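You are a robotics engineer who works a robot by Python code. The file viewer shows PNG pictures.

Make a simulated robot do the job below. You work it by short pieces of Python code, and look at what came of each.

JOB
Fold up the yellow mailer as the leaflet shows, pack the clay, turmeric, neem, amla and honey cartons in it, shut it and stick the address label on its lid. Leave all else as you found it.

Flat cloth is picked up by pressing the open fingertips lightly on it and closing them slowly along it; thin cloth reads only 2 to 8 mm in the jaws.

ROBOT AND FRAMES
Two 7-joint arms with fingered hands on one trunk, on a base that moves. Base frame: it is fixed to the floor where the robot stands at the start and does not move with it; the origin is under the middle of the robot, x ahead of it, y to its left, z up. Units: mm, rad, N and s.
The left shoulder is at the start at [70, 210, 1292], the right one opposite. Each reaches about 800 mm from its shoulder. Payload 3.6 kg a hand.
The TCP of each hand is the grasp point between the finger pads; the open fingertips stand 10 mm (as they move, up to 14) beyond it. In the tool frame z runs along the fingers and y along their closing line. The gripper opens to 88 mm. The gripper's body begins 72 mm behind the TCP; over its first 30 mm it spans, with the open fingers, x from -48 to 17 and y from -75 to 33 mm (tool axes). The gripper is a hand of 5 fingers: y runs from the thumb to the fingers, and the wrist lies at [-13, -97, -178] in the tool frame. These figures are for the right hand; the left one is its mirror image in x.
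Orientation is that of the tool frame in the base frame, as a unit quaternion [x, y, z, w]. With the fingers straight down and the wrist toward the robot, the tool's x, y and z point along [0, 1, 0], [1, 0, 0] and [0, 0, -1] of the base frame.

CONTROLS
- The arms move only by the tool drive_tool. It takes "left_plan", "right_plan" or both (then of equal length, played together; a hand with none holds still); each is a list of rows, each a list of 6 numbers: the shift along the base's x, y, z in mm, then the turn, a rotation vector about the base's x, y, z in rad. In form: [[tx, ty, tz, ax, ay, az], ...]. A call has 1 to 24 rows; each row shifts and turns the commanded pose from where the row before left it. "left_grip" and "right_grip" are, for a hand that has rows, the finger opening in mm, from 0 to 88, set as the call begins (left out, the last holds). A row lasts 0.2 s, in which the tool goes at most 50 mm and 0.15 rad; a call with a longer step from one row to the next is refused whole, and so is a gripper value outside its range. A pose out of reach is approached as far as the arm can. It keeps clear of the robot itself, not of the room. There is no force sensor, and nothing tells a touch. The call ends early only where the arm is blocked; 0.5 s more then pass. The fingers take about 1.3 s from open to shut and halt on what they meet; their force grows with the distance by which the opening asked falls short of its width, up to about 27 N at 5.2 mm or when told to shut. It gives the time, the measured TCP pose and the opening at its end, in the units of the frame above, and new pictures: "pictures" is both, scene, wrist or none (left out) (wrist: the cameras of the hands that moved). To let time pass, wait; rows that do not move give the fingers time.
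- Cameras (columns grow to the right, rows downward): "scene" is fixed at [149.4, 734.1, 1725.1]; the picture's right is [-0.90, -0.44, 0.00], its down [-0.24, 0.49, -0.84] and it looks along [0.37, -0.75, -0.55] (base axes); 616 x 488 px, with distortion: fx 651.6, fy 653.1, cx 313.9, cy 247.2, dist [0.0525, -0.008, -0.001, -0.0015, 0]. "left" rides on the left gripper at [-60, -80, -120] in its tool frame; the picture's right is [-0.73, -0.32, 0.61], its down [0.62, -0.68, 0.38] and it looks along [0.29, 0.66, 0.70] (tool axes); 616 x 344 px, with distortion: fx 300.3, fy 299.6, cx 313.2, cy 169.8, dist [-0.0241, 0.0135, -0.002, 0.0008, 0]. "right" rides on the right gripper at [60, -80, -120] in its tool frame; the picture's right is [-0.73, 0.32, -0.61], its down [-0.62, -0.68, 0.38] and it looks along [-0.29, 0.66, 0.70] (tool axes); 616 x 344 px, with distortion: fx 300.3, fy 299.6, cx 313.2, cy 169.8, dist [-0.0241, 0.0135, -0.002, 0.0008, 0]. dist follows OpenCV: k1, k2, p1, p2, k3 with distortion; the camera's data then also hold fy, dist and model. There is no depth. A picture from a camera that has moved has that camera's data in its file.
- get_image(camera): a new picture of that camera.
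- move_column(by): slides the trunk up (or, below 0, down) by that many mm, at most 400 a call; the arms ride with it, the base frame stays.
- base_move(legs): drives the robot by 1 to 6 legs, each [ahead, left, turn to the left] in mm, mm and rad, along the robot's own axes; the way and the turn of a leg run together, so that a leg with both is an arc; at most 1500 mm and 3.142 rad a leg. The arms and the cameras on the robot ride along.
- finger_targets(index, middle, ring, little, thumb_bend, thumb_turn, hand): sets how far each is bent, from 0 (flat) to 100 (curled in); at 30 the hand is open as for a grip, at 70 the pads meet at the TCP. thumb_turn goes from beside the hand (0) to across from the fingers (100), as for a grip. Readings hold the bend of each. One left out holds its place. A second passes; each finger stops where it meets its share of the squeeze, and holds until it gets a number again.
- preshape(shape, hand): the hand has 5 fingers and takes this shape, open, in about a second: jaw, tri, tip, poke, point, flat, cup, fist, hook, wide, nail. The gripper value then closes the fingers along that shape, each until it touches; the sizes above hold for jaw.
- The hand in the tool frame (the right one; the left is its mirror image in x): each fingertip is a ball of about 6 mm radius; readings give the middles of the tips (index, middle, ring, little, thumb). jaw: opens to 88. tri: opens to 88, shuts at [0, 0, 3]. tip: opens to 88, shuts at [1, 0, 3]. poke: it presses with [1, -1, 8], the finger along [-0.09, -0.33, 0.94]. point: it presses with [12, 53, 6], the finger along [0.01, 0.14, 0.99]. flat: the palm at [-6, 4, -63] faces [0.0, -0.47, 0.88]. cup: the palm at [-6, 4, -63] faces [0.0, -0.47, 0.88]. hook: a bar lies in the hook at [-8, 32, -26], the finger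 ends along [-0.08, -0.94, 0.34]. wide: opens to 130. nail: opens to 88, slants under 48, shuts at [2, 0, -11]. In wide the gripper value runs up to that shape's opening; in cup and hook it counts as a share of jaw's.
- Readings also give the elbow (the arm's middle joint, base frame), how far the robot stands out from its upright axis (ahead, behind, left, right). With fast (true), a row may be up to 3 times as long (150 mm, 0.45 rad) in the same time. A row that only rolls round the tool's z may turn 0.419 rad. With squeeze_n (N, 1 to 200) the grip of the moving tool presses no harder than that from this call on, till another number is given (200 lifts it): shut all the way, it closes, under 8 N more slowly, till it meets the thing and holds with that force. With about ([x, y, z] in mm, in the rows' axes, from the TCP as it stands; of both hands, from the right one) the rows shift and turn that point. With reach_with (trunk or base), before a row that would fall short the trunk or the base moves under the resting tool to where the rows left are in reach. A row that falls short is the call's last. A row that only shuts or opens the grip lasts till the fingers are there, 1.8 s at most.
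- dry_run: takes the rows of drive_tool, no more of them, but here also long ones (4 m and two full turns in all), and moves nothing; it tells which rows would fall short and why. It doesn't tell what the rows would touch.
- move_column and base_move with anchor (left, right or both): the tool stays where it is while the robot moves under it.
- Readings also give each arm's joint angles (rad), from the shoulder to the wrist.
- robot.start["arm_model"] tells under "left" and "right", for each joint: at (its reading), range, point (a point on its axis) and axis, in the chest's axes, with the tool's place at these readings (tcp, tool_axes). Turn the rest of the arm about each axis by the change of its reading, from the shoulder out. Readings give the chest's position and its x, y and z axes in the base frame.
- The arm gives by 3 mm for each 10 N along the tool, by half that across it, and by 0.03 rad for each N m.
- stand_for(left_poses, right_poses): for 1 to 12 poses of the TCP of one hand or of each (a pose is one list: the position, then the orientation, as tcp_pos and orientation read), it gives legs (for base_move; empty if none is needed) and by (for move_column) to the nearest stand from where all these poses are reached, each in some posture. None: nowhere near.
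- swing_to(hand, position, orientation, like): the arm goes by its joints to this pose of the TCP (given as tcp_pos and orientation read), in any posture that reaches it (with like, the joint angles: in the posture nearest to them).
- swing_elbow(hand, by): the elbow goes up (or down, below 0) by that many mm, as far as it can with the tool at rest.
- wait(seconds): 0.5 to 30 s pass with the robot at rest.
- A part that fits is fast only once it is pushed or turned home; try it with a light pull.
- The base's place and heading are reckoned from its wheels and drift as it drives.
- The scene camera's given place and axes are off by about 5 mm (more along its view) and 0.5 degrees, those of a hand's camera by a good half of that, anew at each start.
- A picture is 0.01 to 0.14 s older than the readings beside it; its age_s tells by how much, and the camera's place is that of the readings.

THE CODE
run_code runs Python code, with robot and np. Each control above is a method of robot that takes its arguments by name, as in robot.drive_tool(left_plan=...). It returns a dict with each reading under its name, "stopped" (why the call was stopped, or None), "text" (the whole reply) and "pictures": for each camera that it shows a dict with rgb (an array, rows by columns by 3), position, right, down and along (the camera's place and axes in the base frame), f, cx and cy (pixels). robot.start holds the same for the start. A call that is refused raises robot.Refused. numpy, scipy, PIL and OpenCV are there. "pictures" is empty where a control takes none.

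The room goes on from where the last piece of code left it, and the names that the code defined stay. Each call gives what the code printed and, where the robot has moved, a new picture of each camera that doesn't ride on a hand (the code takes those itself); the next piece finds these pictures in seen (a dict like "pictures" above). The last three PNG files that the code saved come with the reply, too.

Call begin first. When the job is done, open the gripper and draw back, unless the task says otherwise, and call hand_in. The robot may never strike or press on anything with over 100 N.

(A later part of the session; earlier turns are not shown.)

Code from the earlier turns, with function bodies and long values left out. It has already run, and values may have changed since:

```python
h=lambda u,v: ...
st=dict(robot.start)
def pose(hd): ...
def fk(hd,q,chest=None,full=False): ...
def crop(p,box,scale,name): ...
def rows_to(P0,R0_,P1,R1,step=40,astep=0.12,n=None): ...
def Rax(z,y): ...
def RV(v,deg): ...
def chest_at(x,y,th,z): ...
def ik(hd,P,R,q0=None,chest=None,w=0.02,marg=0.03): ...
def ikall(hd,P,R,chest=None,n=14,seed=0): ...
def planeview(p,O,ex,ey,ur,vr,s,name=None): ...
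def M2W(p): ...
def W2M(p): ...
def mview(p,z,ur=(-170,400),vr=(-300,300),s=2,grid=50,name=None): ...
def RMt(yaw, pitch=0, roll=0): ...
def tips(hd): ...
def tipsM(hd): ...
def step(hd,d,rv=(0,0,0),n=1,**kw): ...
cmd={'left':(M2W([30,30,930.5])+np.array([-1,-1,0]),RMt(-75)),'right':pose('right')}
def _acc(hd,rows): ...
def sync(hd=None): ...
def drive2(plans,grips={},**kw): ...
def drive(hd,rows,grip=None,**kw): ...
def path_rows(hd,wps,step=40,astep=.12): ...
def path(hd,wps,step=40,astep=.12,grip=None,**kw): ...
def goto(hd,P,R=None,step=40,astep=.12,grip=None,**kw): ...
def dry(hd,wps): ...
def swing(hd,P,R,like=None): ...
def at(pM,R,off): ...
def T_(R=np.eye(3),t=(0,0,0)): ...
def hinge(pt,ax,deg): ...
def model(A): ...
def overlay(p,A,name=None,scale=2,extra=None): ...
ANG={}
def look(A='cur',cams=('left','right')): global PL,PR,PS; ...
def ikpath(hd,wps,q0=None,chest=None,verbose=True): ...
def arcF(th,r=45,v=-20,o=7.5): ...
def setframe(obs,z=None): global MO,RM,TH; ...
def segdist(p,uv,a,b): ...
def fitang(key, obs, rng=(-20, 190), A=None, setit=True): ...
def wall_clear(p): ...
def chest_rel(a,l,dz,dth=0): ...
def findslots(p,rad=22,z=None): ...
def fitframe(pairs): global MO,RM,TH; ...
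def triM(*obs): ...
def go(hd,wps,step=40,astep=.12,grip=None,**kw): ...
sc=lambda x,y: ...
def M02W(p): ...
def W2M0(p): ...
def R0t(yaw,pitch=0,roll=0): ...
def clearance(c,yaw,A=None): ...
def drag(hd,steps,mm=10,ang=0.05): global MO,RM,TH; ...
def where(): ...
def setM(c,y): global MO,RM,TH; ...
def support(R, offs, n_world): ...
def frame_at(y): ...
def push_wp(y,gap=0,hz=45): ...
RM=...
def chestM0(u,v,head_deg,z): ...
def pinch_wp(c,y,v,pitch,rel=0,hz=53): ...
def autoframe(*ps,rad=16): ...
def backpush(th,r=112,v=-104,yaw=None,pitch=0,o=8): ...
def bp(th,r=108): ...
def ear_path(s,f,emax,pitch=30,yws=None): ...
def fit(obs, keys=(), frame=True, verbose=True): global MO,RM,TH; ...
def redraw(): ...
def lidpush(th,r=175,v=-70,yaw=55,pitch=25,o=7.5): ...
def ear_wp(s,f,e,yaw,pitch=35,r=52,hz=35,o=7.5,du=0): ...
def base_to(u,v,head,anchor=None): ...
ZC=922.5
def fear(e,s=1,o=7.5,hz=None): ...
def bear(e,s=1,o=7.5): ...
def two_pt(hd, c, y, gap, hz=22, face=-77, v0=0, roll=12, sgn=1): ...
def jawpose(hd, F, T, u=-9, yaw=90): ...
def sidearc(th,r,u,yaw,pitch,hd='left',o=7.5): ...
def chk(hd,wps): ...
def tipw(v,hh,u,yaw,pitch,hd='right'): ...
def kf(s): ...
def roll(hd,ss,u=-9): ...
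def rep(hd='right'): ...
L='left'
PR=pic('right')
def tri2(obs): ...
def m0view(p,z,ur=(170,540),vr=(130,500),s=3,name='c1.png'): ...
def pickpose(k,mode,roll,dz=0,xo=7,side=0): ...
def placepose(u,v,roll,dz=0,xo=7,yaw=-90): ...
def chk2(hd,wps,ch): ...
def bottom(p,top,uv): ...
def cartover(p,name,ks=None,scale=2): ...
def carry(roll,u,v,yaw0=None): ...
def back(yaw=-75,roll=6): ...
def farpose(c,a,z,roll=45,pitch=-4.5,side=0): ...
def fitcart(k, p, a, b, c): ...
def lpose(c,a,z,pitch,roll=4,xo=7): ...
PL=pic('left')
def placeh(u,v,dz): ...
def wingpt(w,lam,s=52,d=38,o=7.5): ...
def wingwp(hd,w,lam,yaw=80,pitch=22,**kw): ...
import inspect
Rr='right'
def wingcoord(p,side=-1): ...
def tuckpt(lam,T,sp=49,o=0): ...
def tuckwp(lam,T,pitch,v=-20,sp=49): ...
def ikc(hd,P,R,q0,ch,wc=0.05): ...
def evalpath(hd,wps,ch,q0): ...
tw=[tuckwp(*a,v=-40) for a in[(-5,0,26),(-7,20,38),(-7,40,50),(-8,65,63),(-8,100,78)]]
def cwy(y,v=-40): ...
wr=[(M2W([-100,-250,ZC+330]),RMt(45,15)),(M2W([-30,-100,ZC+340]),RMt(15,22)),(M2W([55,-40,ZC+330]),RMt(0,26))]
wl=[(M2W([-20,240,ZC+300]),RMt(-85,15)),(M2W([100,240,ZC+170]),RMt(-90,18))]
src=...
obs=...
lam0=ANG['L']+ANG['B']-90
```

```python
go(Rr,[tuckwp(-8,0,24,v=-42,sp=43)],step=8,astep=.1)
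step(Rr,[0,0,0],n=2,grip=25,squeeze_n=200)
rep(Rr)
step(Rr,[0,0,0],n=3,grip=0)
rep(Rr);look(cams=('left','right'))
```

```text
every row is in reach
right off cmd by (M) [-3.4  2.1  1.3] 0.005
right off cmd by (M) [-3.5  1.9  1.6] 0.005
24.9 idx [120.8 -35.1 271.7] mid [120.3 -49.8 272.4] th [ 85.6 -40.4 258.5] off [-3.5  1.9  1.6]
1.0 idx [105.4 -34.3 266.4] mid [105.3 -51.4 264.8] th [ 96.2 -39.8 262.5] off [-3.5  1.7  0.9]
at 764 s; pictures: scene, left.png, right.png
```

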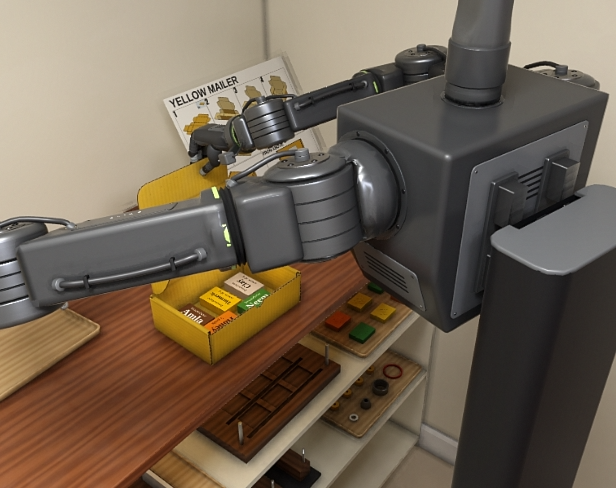

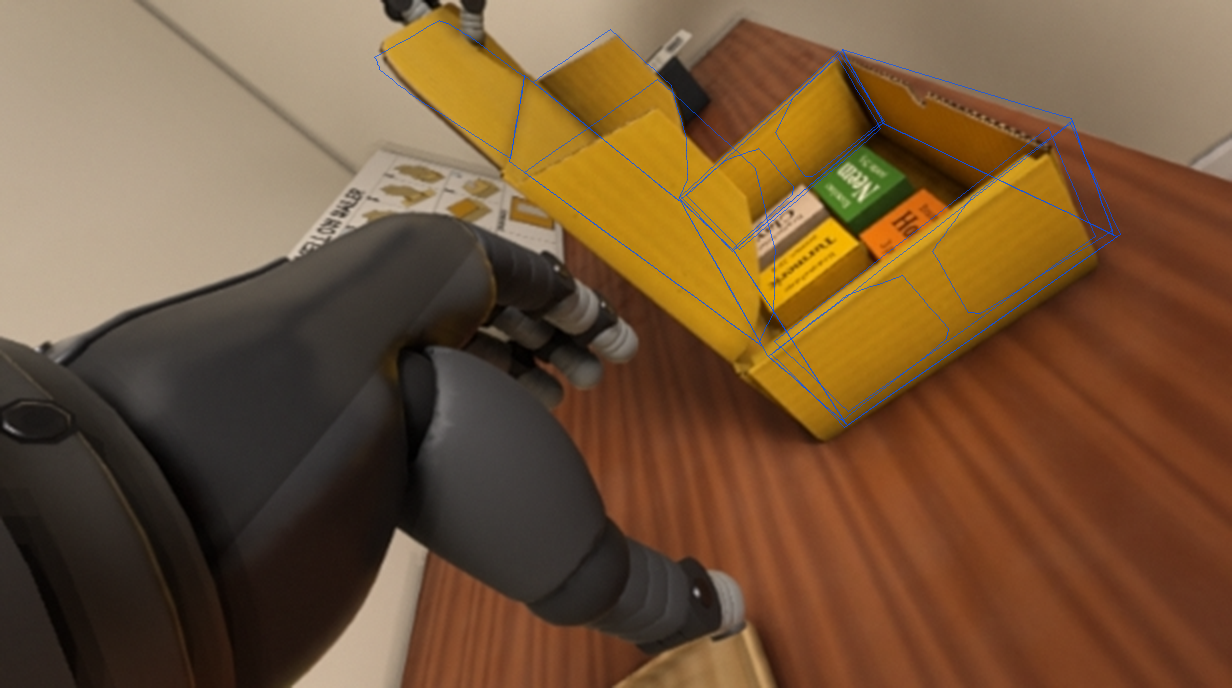

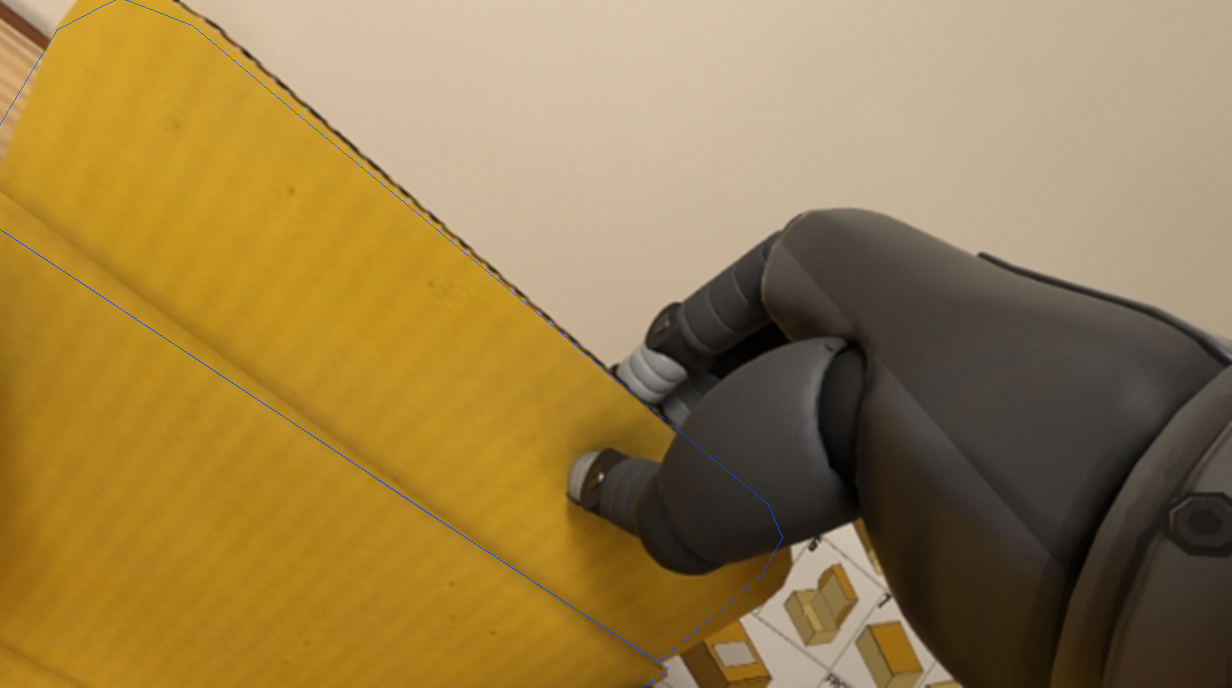

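```python
obs=[(PL,(825,441),(78.5,119.5,-1.5)),(PL,(1097,262),(-78.5,119.5,-1.5)),(PL,(1053,146),('F',2)),(PL,(839,55),('F',3)),(PL,(741,372),('B',3)),(PL,(502,176),('L',3)),(PL,(380,47),('T',5)),(PR,(400,185),('T',4,5)),(PR,(600,358),('T',4,5)),(PR,(150,305),('L',2,3)),(PR,(600,618),('L',2,3))]
print(model(ANG)['F'].round(),model(ANG)['B'].round())
obs[2]=(PL,(1053,146),('F',3));obs[3]=(PL,(839,55),('F',2))
fit(obs,['L','T'],True)
overlay(PL,ANG,'left.png');overlay(PR,ANG,'right.png');rep(Rr)
```

```text
[[ -77.  116.  922.]
 [ -77. -116.  922.]
 [ -81. -116.  993.]
 [ -81.  116.  993.]] [[  77.  116.  922.]
 [  77. -116.  922.]
 [  81. -116.  993.]
 [  81.  116.  993.]]
res [1.1 1.6 2.1 0.7 1.5 2.9 2.2 2.4 2.4 0.5 0.8] {'L': -1.6, 'T': 1.7}
centre M0 [32.  29.2] yaw -7.2
1.0 idx [ 96.9 -32.2 266.4] mid [ 97.4 -49.3 264.8] th [ 87.9 -38.  262.5] off [-3.5  1.6  0.9]
at 764 s; pictures: left.png, right.png
```

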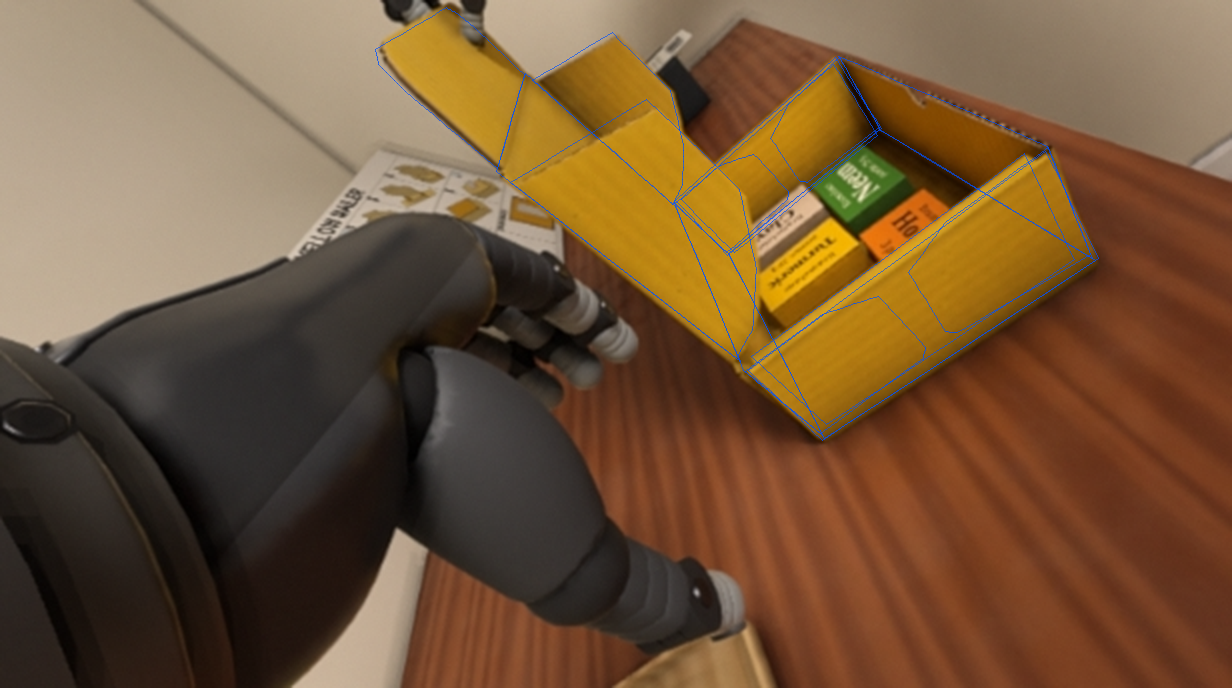

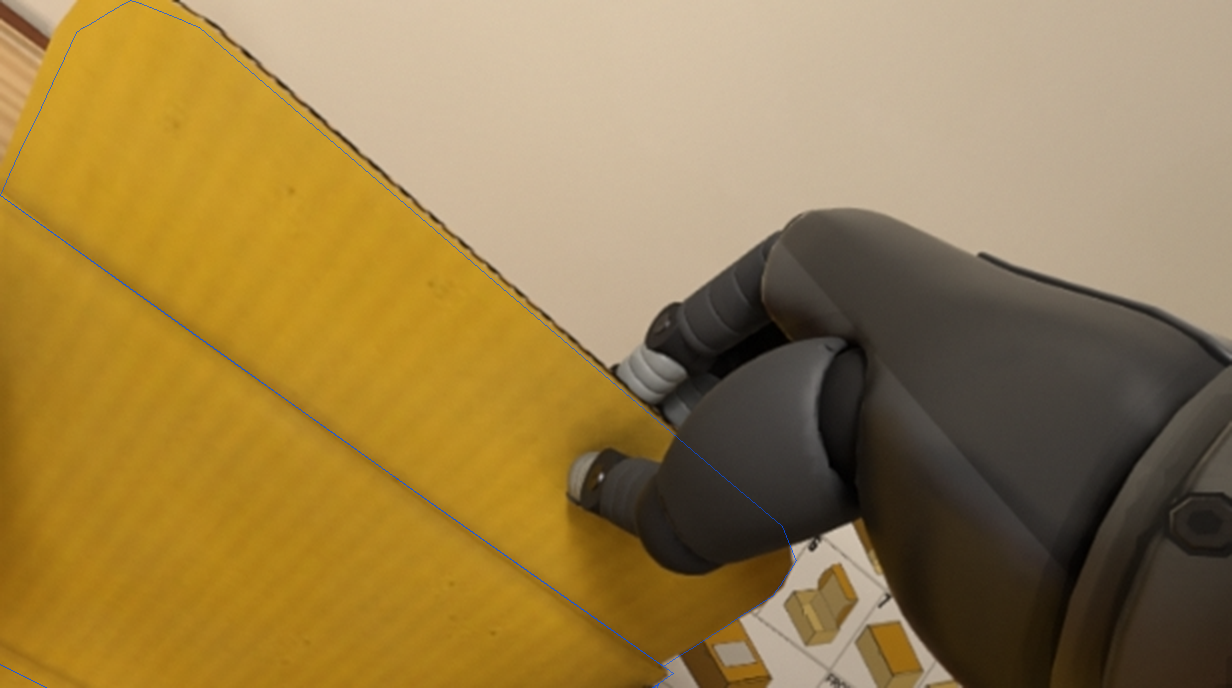

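```python
def tk(lam,T,pitch,dz=0,du=2.5,sp=43):
    P,R=tuckwp(lam,T,pitch,v=-40,sp=sp);return (P+RM@np.array([du+1,0,dz]),R)
go(Rr,[tk(-6,10,28,-2),tk(-7,28,38,-3)],step=2,astep=.04)
rep(Rr)
A=dict(ANG);A.update(L=-4,T=28)
look(A,cams=('left','right'))
```

```text
every row is in reach
right off cmd by (M) [-4.4  0.8  3.9] 0.003
0.0 idx [ 84.  -33.8 265.1] mid [ 82.9 -48.5 262.5] th [ 75.4 -38.7 258.6] off [-4.4  0.8  3.9]
at 766 s; pictures: scene, left.png, right.png
```

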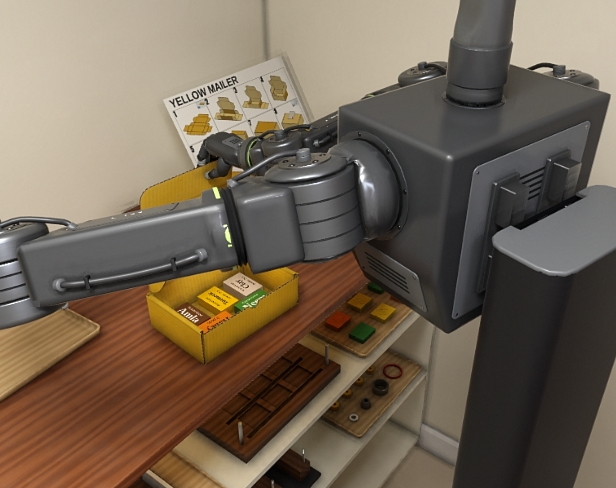

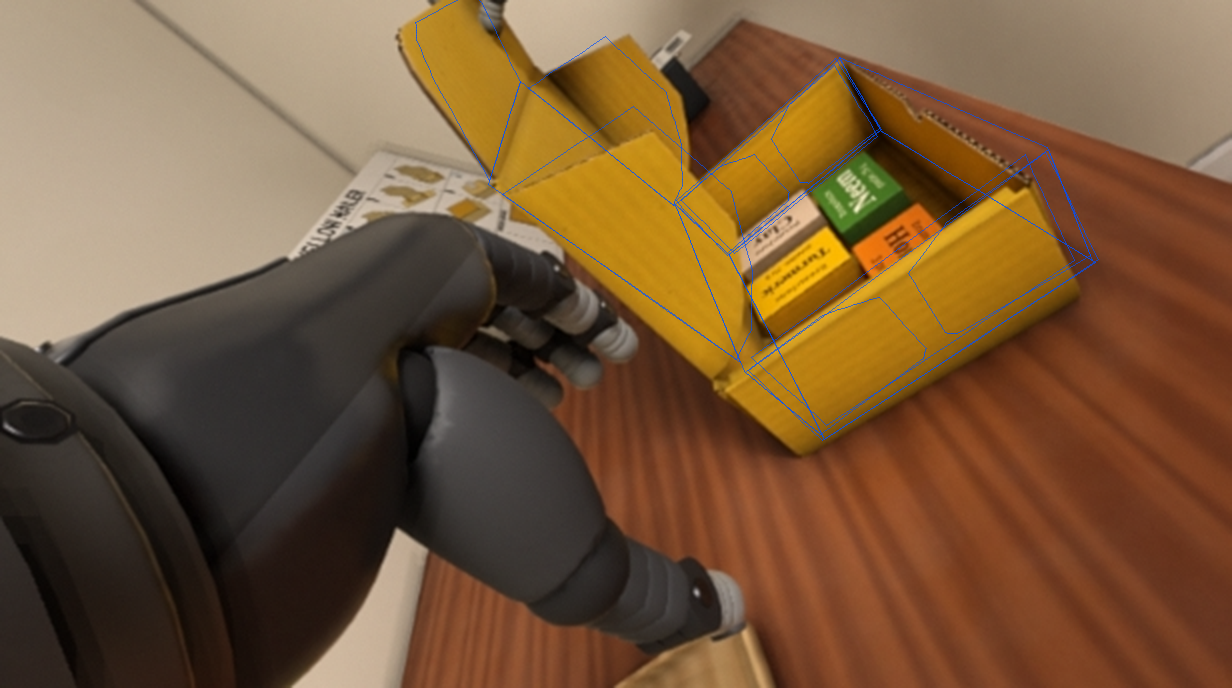

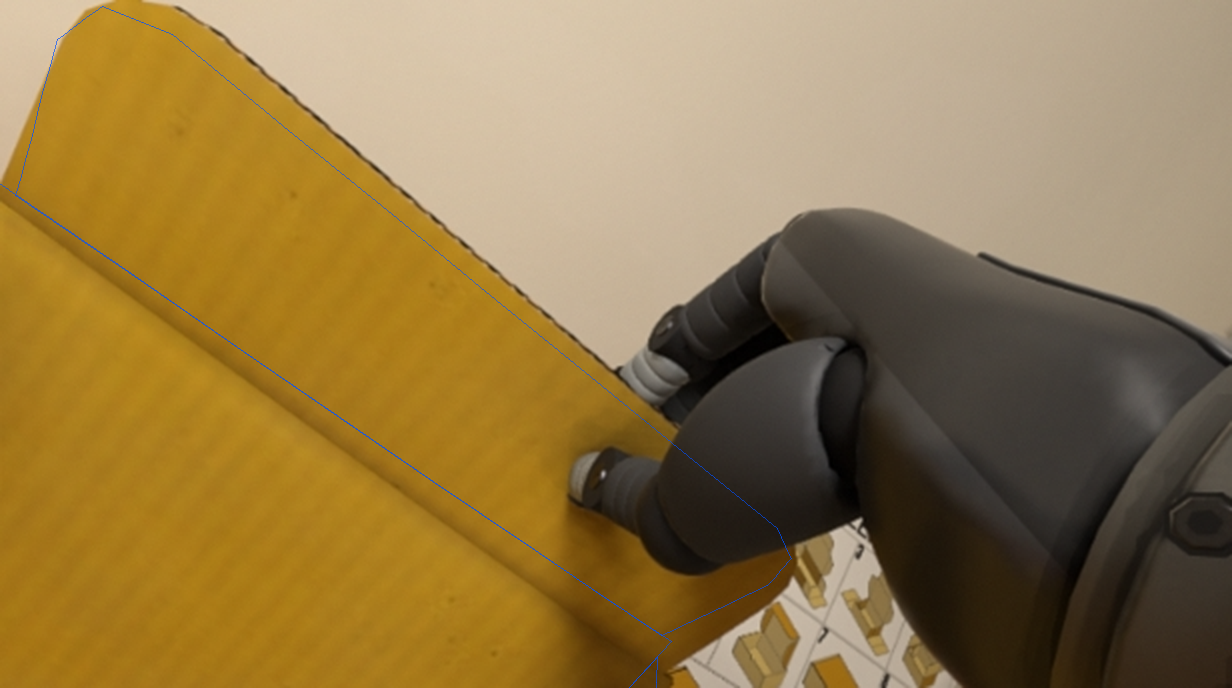

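```python
ANG.update(T=18,L=0)
obs=[(PL,(802,457),(78.5,119.5,-1.5)),(PL,(1079,296),(-78.5,119.5,-1.5)),(PL,(1033,180),('F',3)),(PL,(841,60),('F',2)),(PL,(716,389),('B',3)),(PL,(494,186),('L',3)),(PL,(398,33),('T',5)),(PR,(400,190),('T',4,5)),(PR,(600,360),('T',4,5)),(PR,(150,312),('L',2,3)),(PR,(600,628),('L',2,3))]
obs[2]=(PL,(1033,180),('F',3));obs[4]=(PL,(716,389),('B',3))
fit(obs,['L','T'],True)
overlay(PL,ANG,'left.png');overlay(PR,ANG,'right.png');rep(Rr)
print(RM.T@(cmd[Rr][1][:,0]))
```

```text
res [1.5 1.5 2.3 1.3 1.6 3.9 2.1 0.1 0.  2.6 1.2] {'L': 3.0, 'T': 9.6}
centre M0 [41.3 33.5] yaw -10.8
0.0 idx [ 77.6 -34.4 265.1] mid [ 77.4 -49.2 262.5] th [ 69.3 -39.9 258.6] off [-4.5  0.5  3.9]
[-0.063  0.998  0.   ]
at 766 s; pictures: left.png, right.png
```

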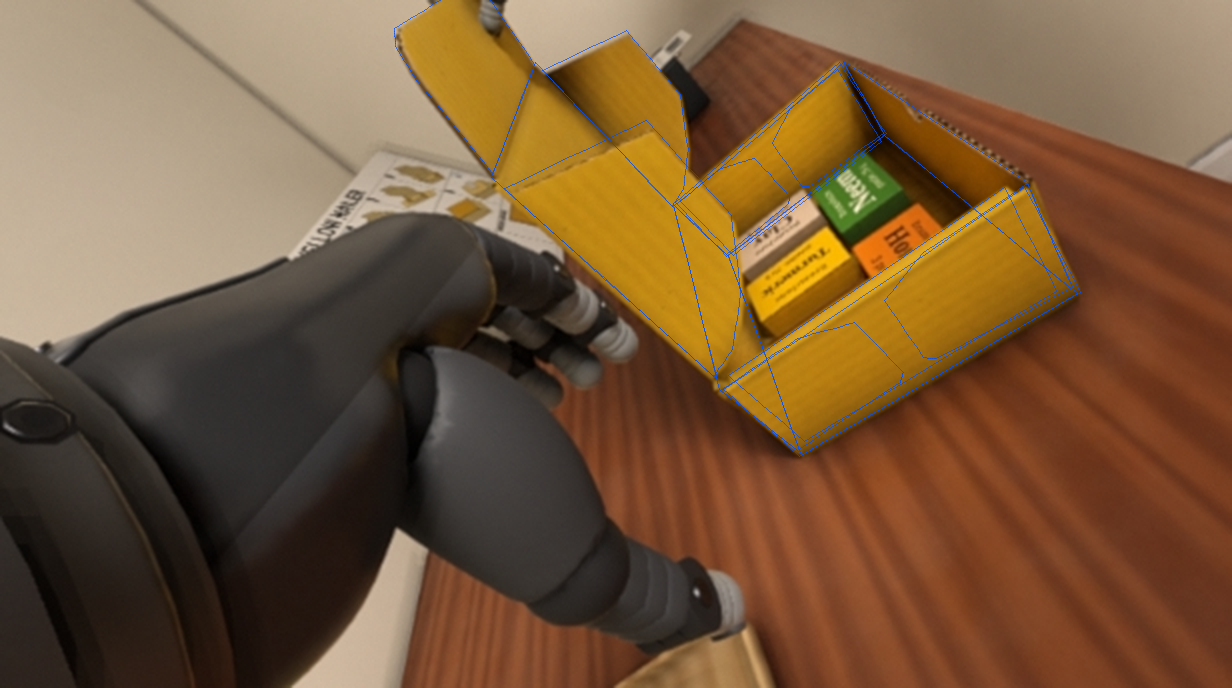

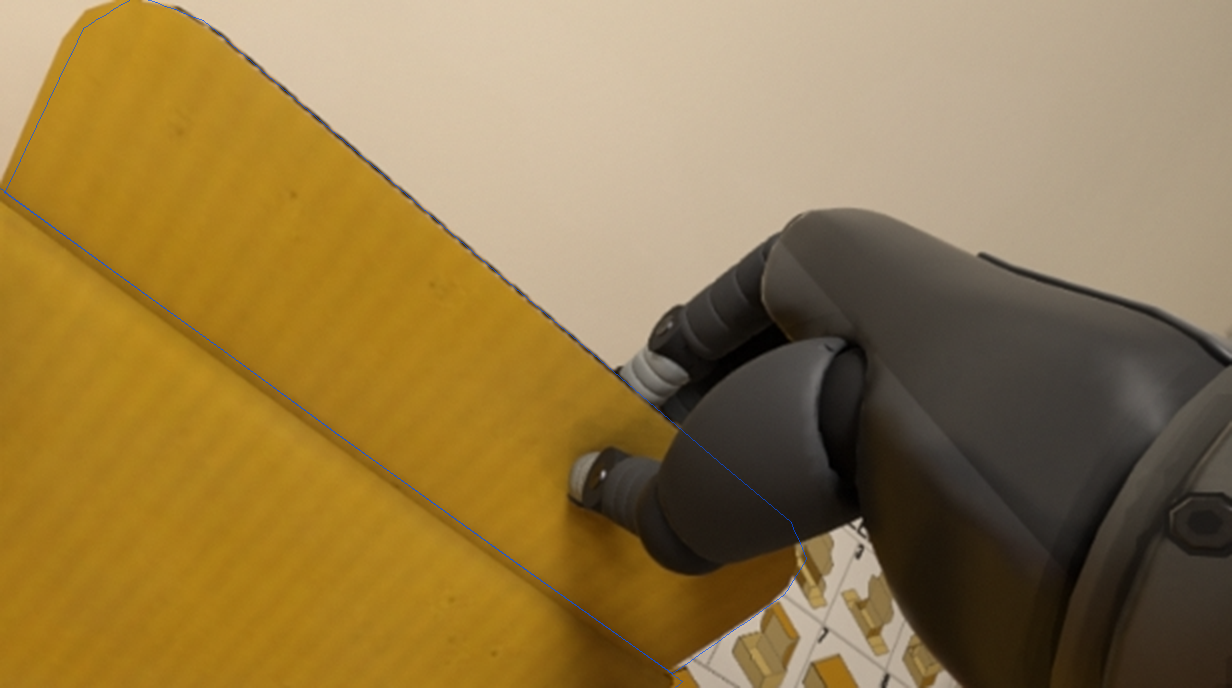

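```python
step(Rr,RM@np.array([-1,0,-8.]),n=5)
rep(Rr)
A=dict(ANG);A.update(L=-3,T=38)
look(A,cams=('left','right'))
```

```text
right off cmd by (M) [-5.2  1.3 10.6] 0.007
0.4 idx [ 77.6 -35.  263.7] mid [ 77.1 -49.2 262.5] th [ 69.3 -39.3 259.6] off [-5.2  1.3 10.6]
at 767 s; pictures: scene, left.png, right.png
```

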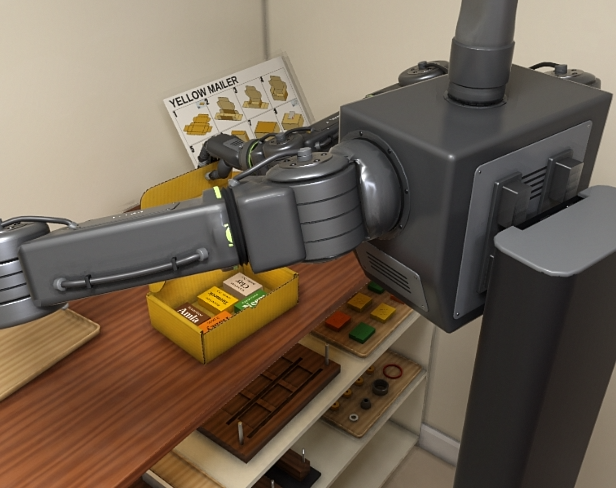

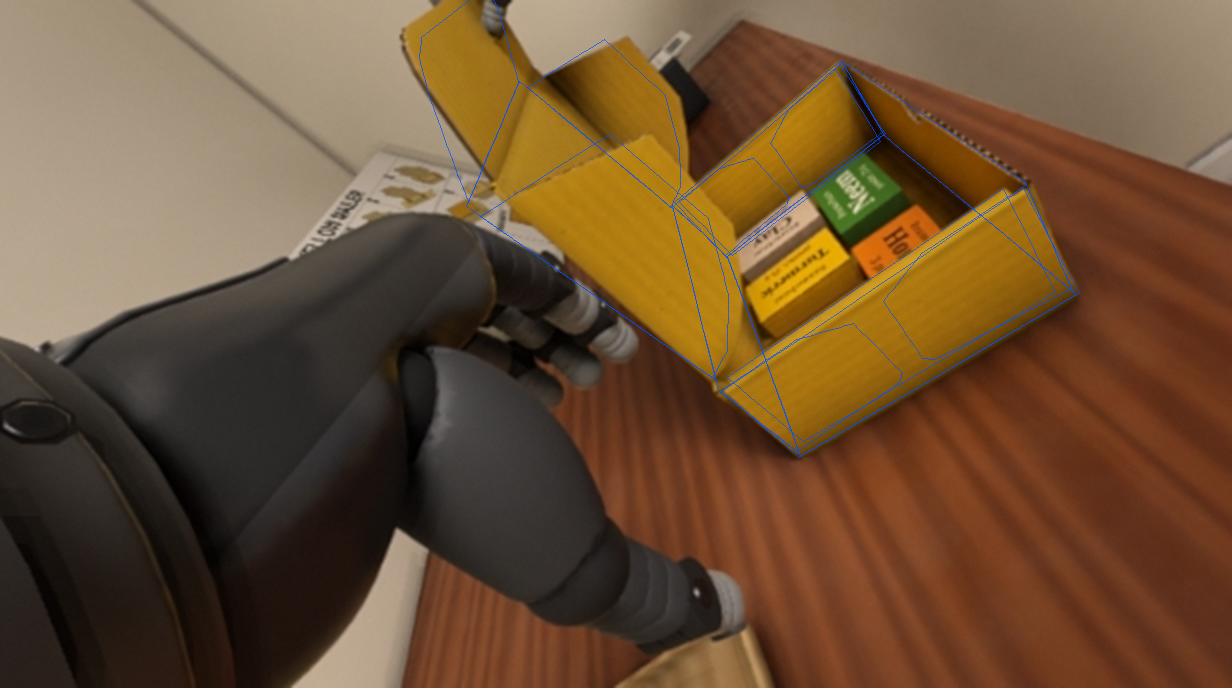

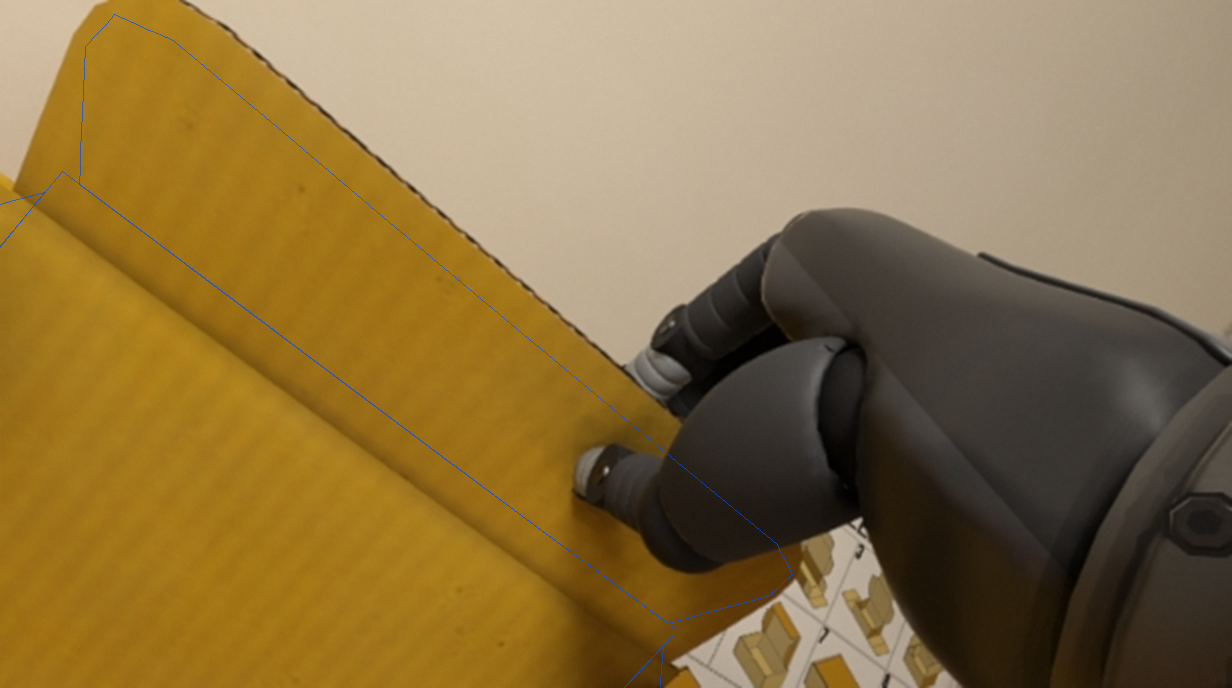

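```python
def tk(lam,T,pitch,dz=-4,du=4,sp=43,yaw=3):
    p=tuckpt(lam,T,sp)+[du,-41,dz]
    return at(p,RMt(yaw,pitch),[0,0,3])
wps=[tk(-2,16,42,-5),tk(-4,28,51,-5),tk(-6,42,62,-5)]
chk(Rr,wps+[tk(-7,60,78),tk(-7,100,80)])
go(Rr,wps,step=3,astep=.04)
rep(Rr)
A=dict(ANG);A.update(L=-3,T=42)
look(A,cams=('left','right'))
```

```text
[ 1.33  0.3  -1.76  1.8  -0.14 -1.3   1.72] 0.0 0.0 elb [-193. -338. 1315.] wr [-113.  -64. 1251.] wall 371 637
[ 1.28  0.29 -1.81  1.78 -0.37 -1.35  1.82] 0.0 0.0 elb [-197. -335. 1299.] wr [-124.  -64. 1217.] wall 374 637
[ 1.17  0.28 -1.82  1.71 -0.67 -1.38  1.9 ] 0.0 0.0 elb [-208. -330. 1267.] wr [-130.  -64. 1173.] wall 381 637
[ 0.95  0.25 -1.73  1.52 -1.14 -1.38  2.01] 0.0 0.0 elb [-236. -315. 1212.] wr [-128.  -64. 1108.] wall 398 638
[ 0.86  0.22 -1.71  1.42 -1.27 -1.38  2.08] 0.0 0.0 elb [-251. -306. 1190.] wr [-135.  -64. 1073.] wall 409 638
every row is in reach
right off cmd by (M) [-6.7  1.3  2.8] 0.007
0.0 idx [ 69.4 -33.6 257.3] mid [ 69.5 -49.9 256.4] th [ 63.4 -39.9 249.6] off [-6.7  1.3  2.8]
at 770 s; pictures: scene, left.png, right.png
```

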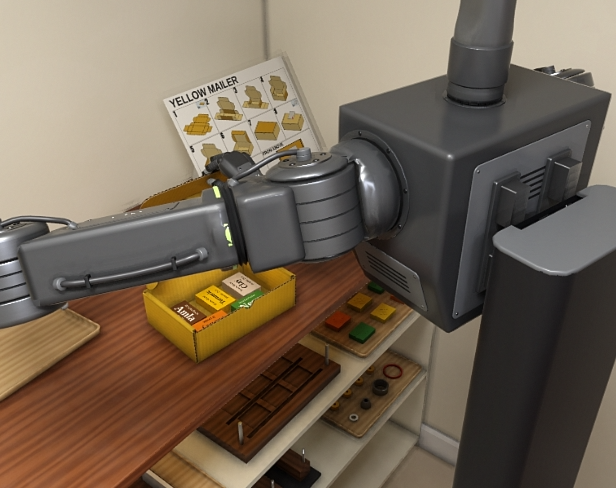

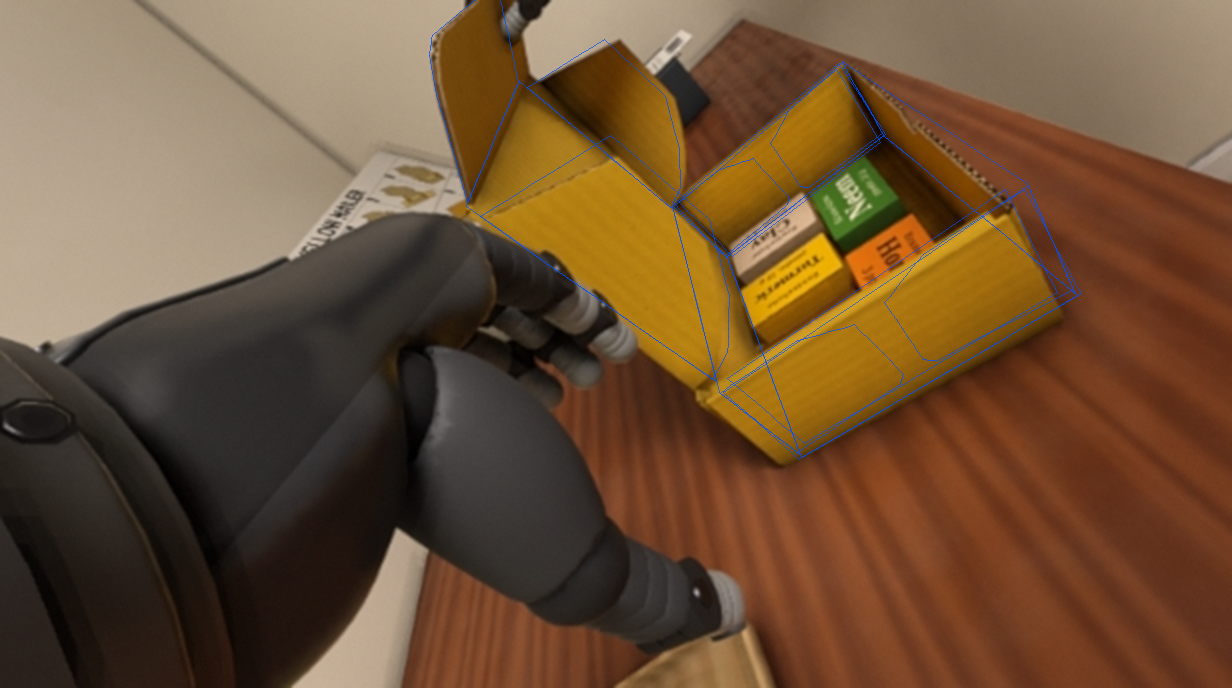

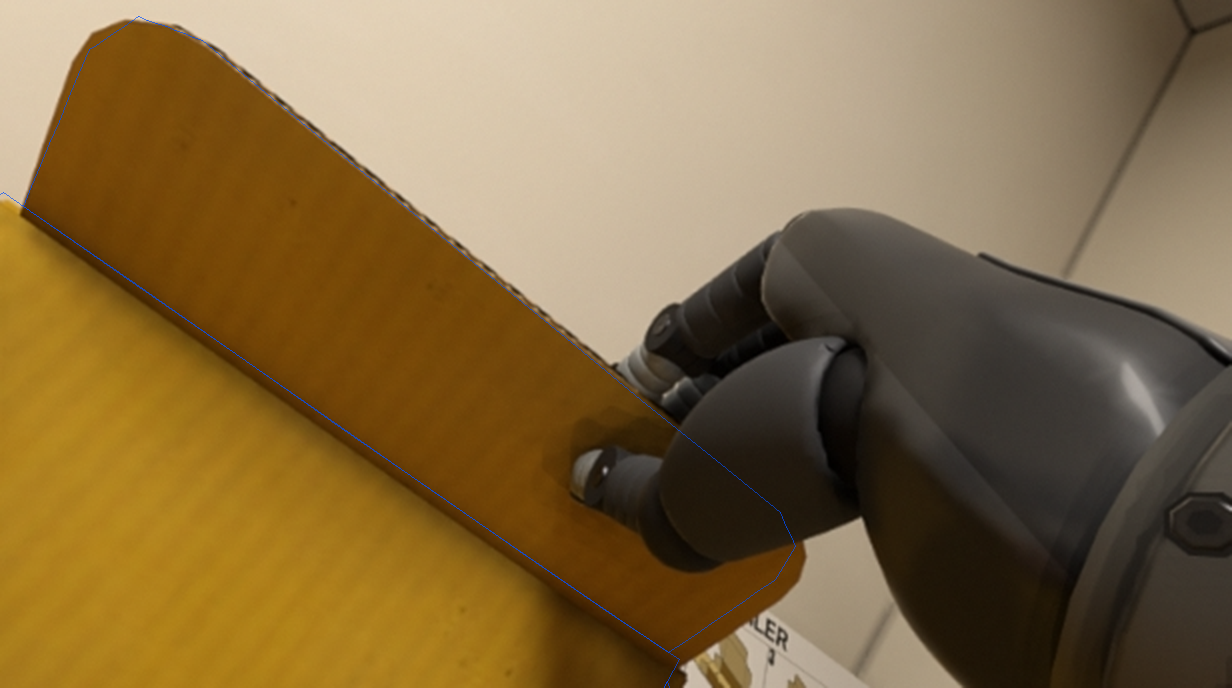

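```python
ANG.update(T=38,L=0)
obs=[(PL,(783,466),(78.5,119.5,-1.5)),(PL,(1062,319),(-78.5,119.5,-1.5)),(PL,(1013,203),('F',3)),(PL,(846,62),('F',2)),(PL,(698,399),('B',3)),(PL,(466,211),('L',3)),(PL,(431,48),('T',5)),(PR,(400,190),('T',4,5)),(PR,(600,355),('T',4,5)),(PR,(150,303),('L',2,3)),(PR,(600,612),('L',2,3))]
fit(obs,['L','T'],True);rep(Rr);print(RM.T@(cmd[Rr][1][:,0]))
wps=[tk(-6,48,65,-3,6,yaw=4),tk(-7,60,70,-3,6,yaw=4),tk(-7,72,74,-3,6,yaw=4)]
step(Rr,[0,0,0],n=1,grip=0,squeeze_n=12)
go(Rr,wps,step=3,astep=.04)
rep(Rr)
A=dict(ANG);A.update(L=-4,T=72)
look(A,cams=('left','right'))
```

```text
res [0.7 1.6 2.2 0.4 1.5 2.7 3.6 1.5 0.8 2.5 1.2] {'L': -0.5, 'T': 39.2}
centre M0 [46.2 33.7] yaw -14.0
0.0 idx [ 66.4 -31.1 257.3] mid [ 67.5 -47.4 256.4] th [ 60.8 -37.8 249.6] off [-6.7  1.   2.8]
[-0.107  0.994  0.   ]
right off cmd by (M) [-6.7  1.4  3. ] 0.008
every row is in reach
right off cmd by (M) [-5.7  2.3  3.3] 0.006
0.9 idx [ 61.1 -33.7 244.5] mid [ 60.9 -47.3 241.8] th [ 57.4 -38.7 232.9] off [-5.7  2.3  3.3]
at 773 s; pictures: scene, left.png, right.png
```

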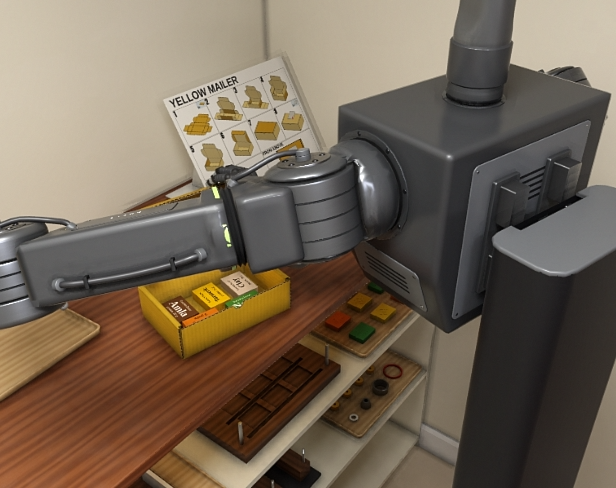

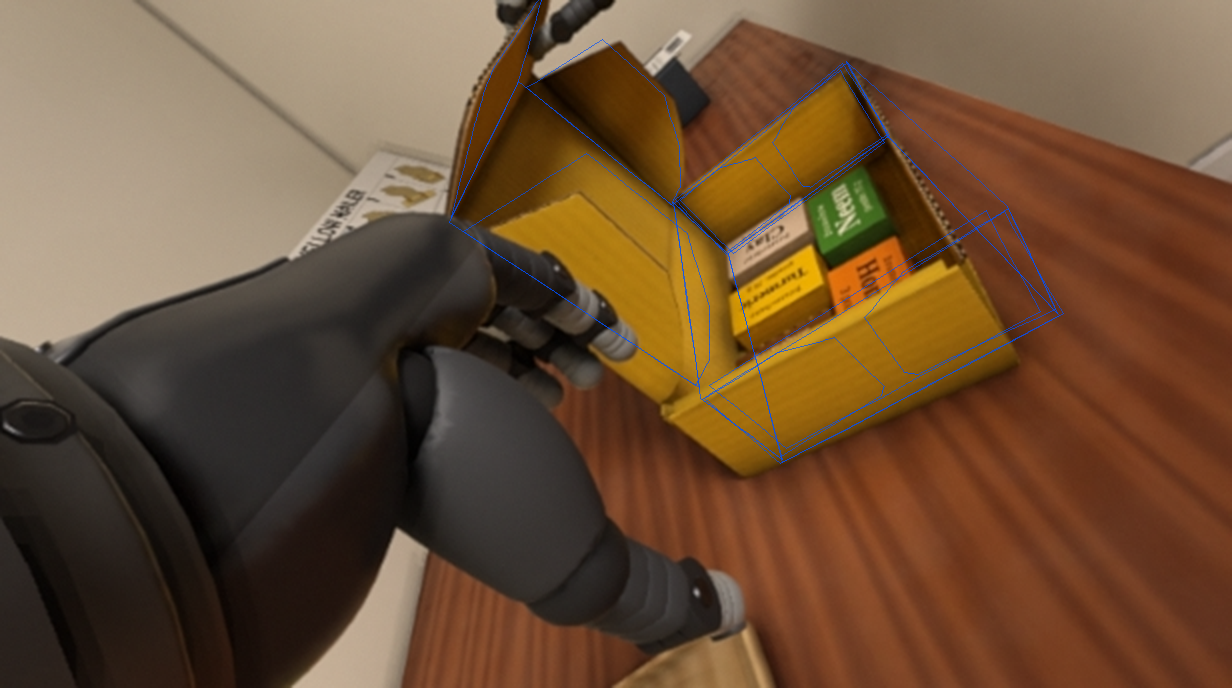

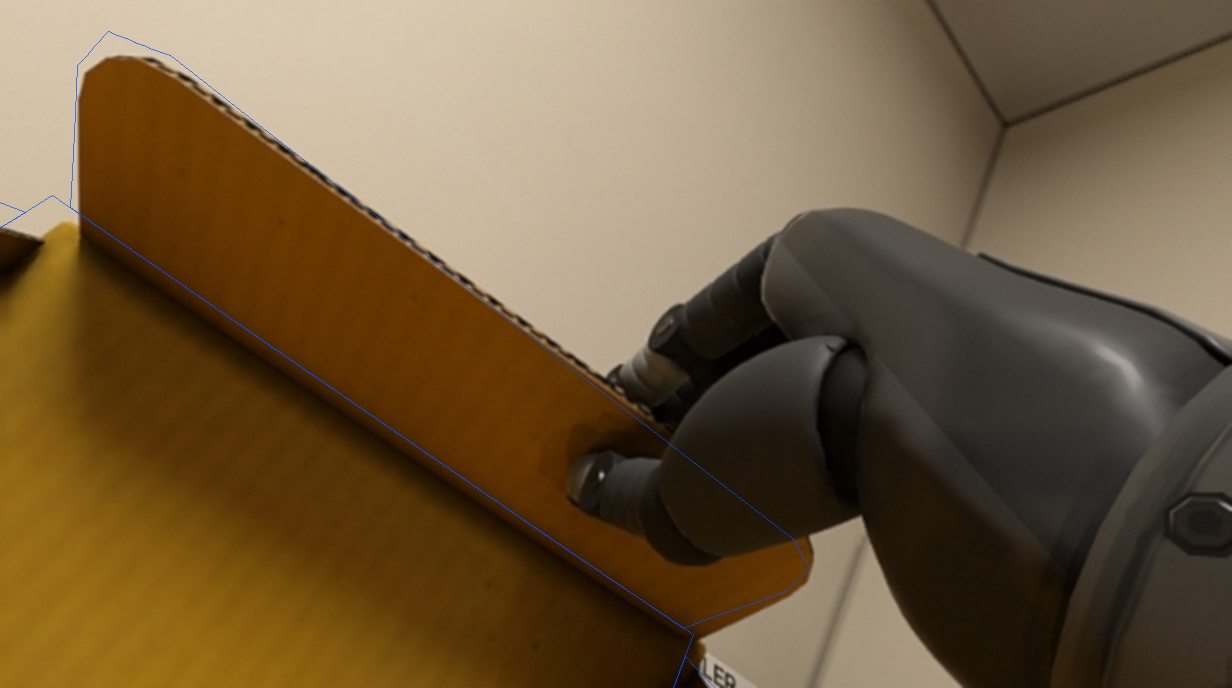

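```python
ANG.update(T=65,L=0)
obs=[(PL,(744,478),(78.5,119.5,-1.5)),(PL,(1019,363),(-78.5,119.5,-1.5)),(PL,(966,252),('F',3)),(PL,(848,73),('F',2)),(PL,(663,413),('B',3)),(PL,(580,194),('WL',4)),(PL,(621,42),('WR',4)),(PR,(400,233),('T',4,5)),(PR,(600,375),('T',4,5)),(PR,(150,284),('L',2,3)),(PR,(600,578),('L',2,3))]
fit(obs,['L','T'],True);rep(Rr);print(RM.T@(cmd[Rr][1][:,0]))
overlay(PL,ANG,'left.png')
print(W2M(pose(L)[0]).round(),W2M(st['right_elbow']).round(),W2M(fk(Rr,np.array(st['right_joint angles']),None,True)[2][5]).round())
wl=[(M2W([-40,200,ZC+150]),RMt(-88,10)),(M2W([-42,122,ZC+110]),RMt(-90,5)),(M2W([-42,116,ZC+52]),RMt(-90,5))]
chk(L,wl);dry(L,wl)
```

```text
res [2.  1.  3.5 2.3 1.8 5.1 4.1 0.2 0.2 4.9 3.6] {'L': 2.2, 'T': 65.9}
centre M0 [61.7 35. ] yaw -19.4
0.9 idx [ 49.9 -34.  244.5] mid [ 51.  -47.5 241.8] th [ 46.6 -39.4 232.9] off [-5.8  1.7  3.3]
[-0.165  0.986  0.   ]
[  -1.  239. 1092.] [-235. -360. 1175.] [-149.  -84. 1119.]
[ 1.35  1.15 -1.78  1.43  2.45 -1.04 -1.66] 0.0 0.0 elb [-293.  382. 1350.] wr [ -32.  327. 1231.] wall 1135 1017
[ 1.34  1.   -1.86  1.54  2.3  -0.82 -1.48] 0.0 0.0 elb [-257.  356. 1339.] wr [ -29.  234. 1201.] wall 1101 926
[ 1.2   0.91 -1.84  1.4   2.34 -0.77 -1.6 ] 0.0 0.0 elb [-246.  338. 1307.] wr [ -29.  228. 1143.] wall 1080 921
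every row is in reach
at 773 s; pictures: scene, left.png
```

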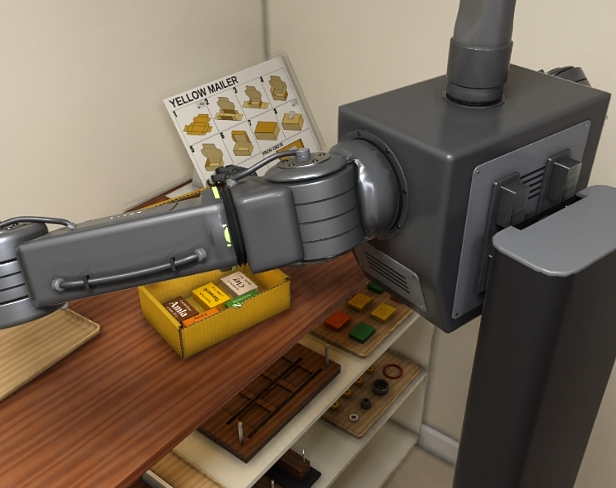

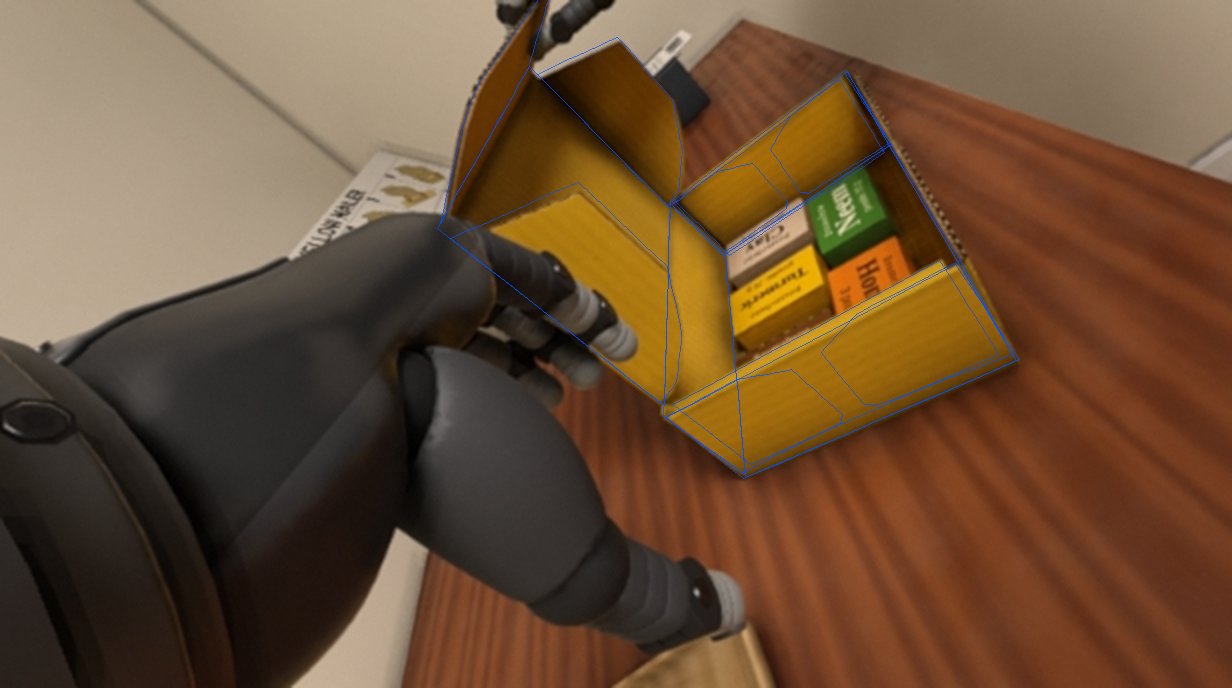

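```python
go(L,wl[:2],step=25,astep=.1,grip=44,squeeze_n=20)
go(L,[(M2W([-42,117,ZC+50]),RMt(-90,0))],step=15,astep=.1)
rep(L);rep(Rr)
look(cams=('left',))
```

```text
every row is in reach
every row is in reach
44.9 idx [-50.2  89.6  45.4] mid [-35.7  88.9  46.6] th [-43.8 146.1  46.1] off [-2.2  1.  -0.8]
2.5 idx [ 51.3 -33.8 244.6] mid [ 51.1 -48.  242.3] th [ 48.1 -39.1 233. ] off [-4.4  2.   3.4]
at 777 s; pictures: scene, left.png
```

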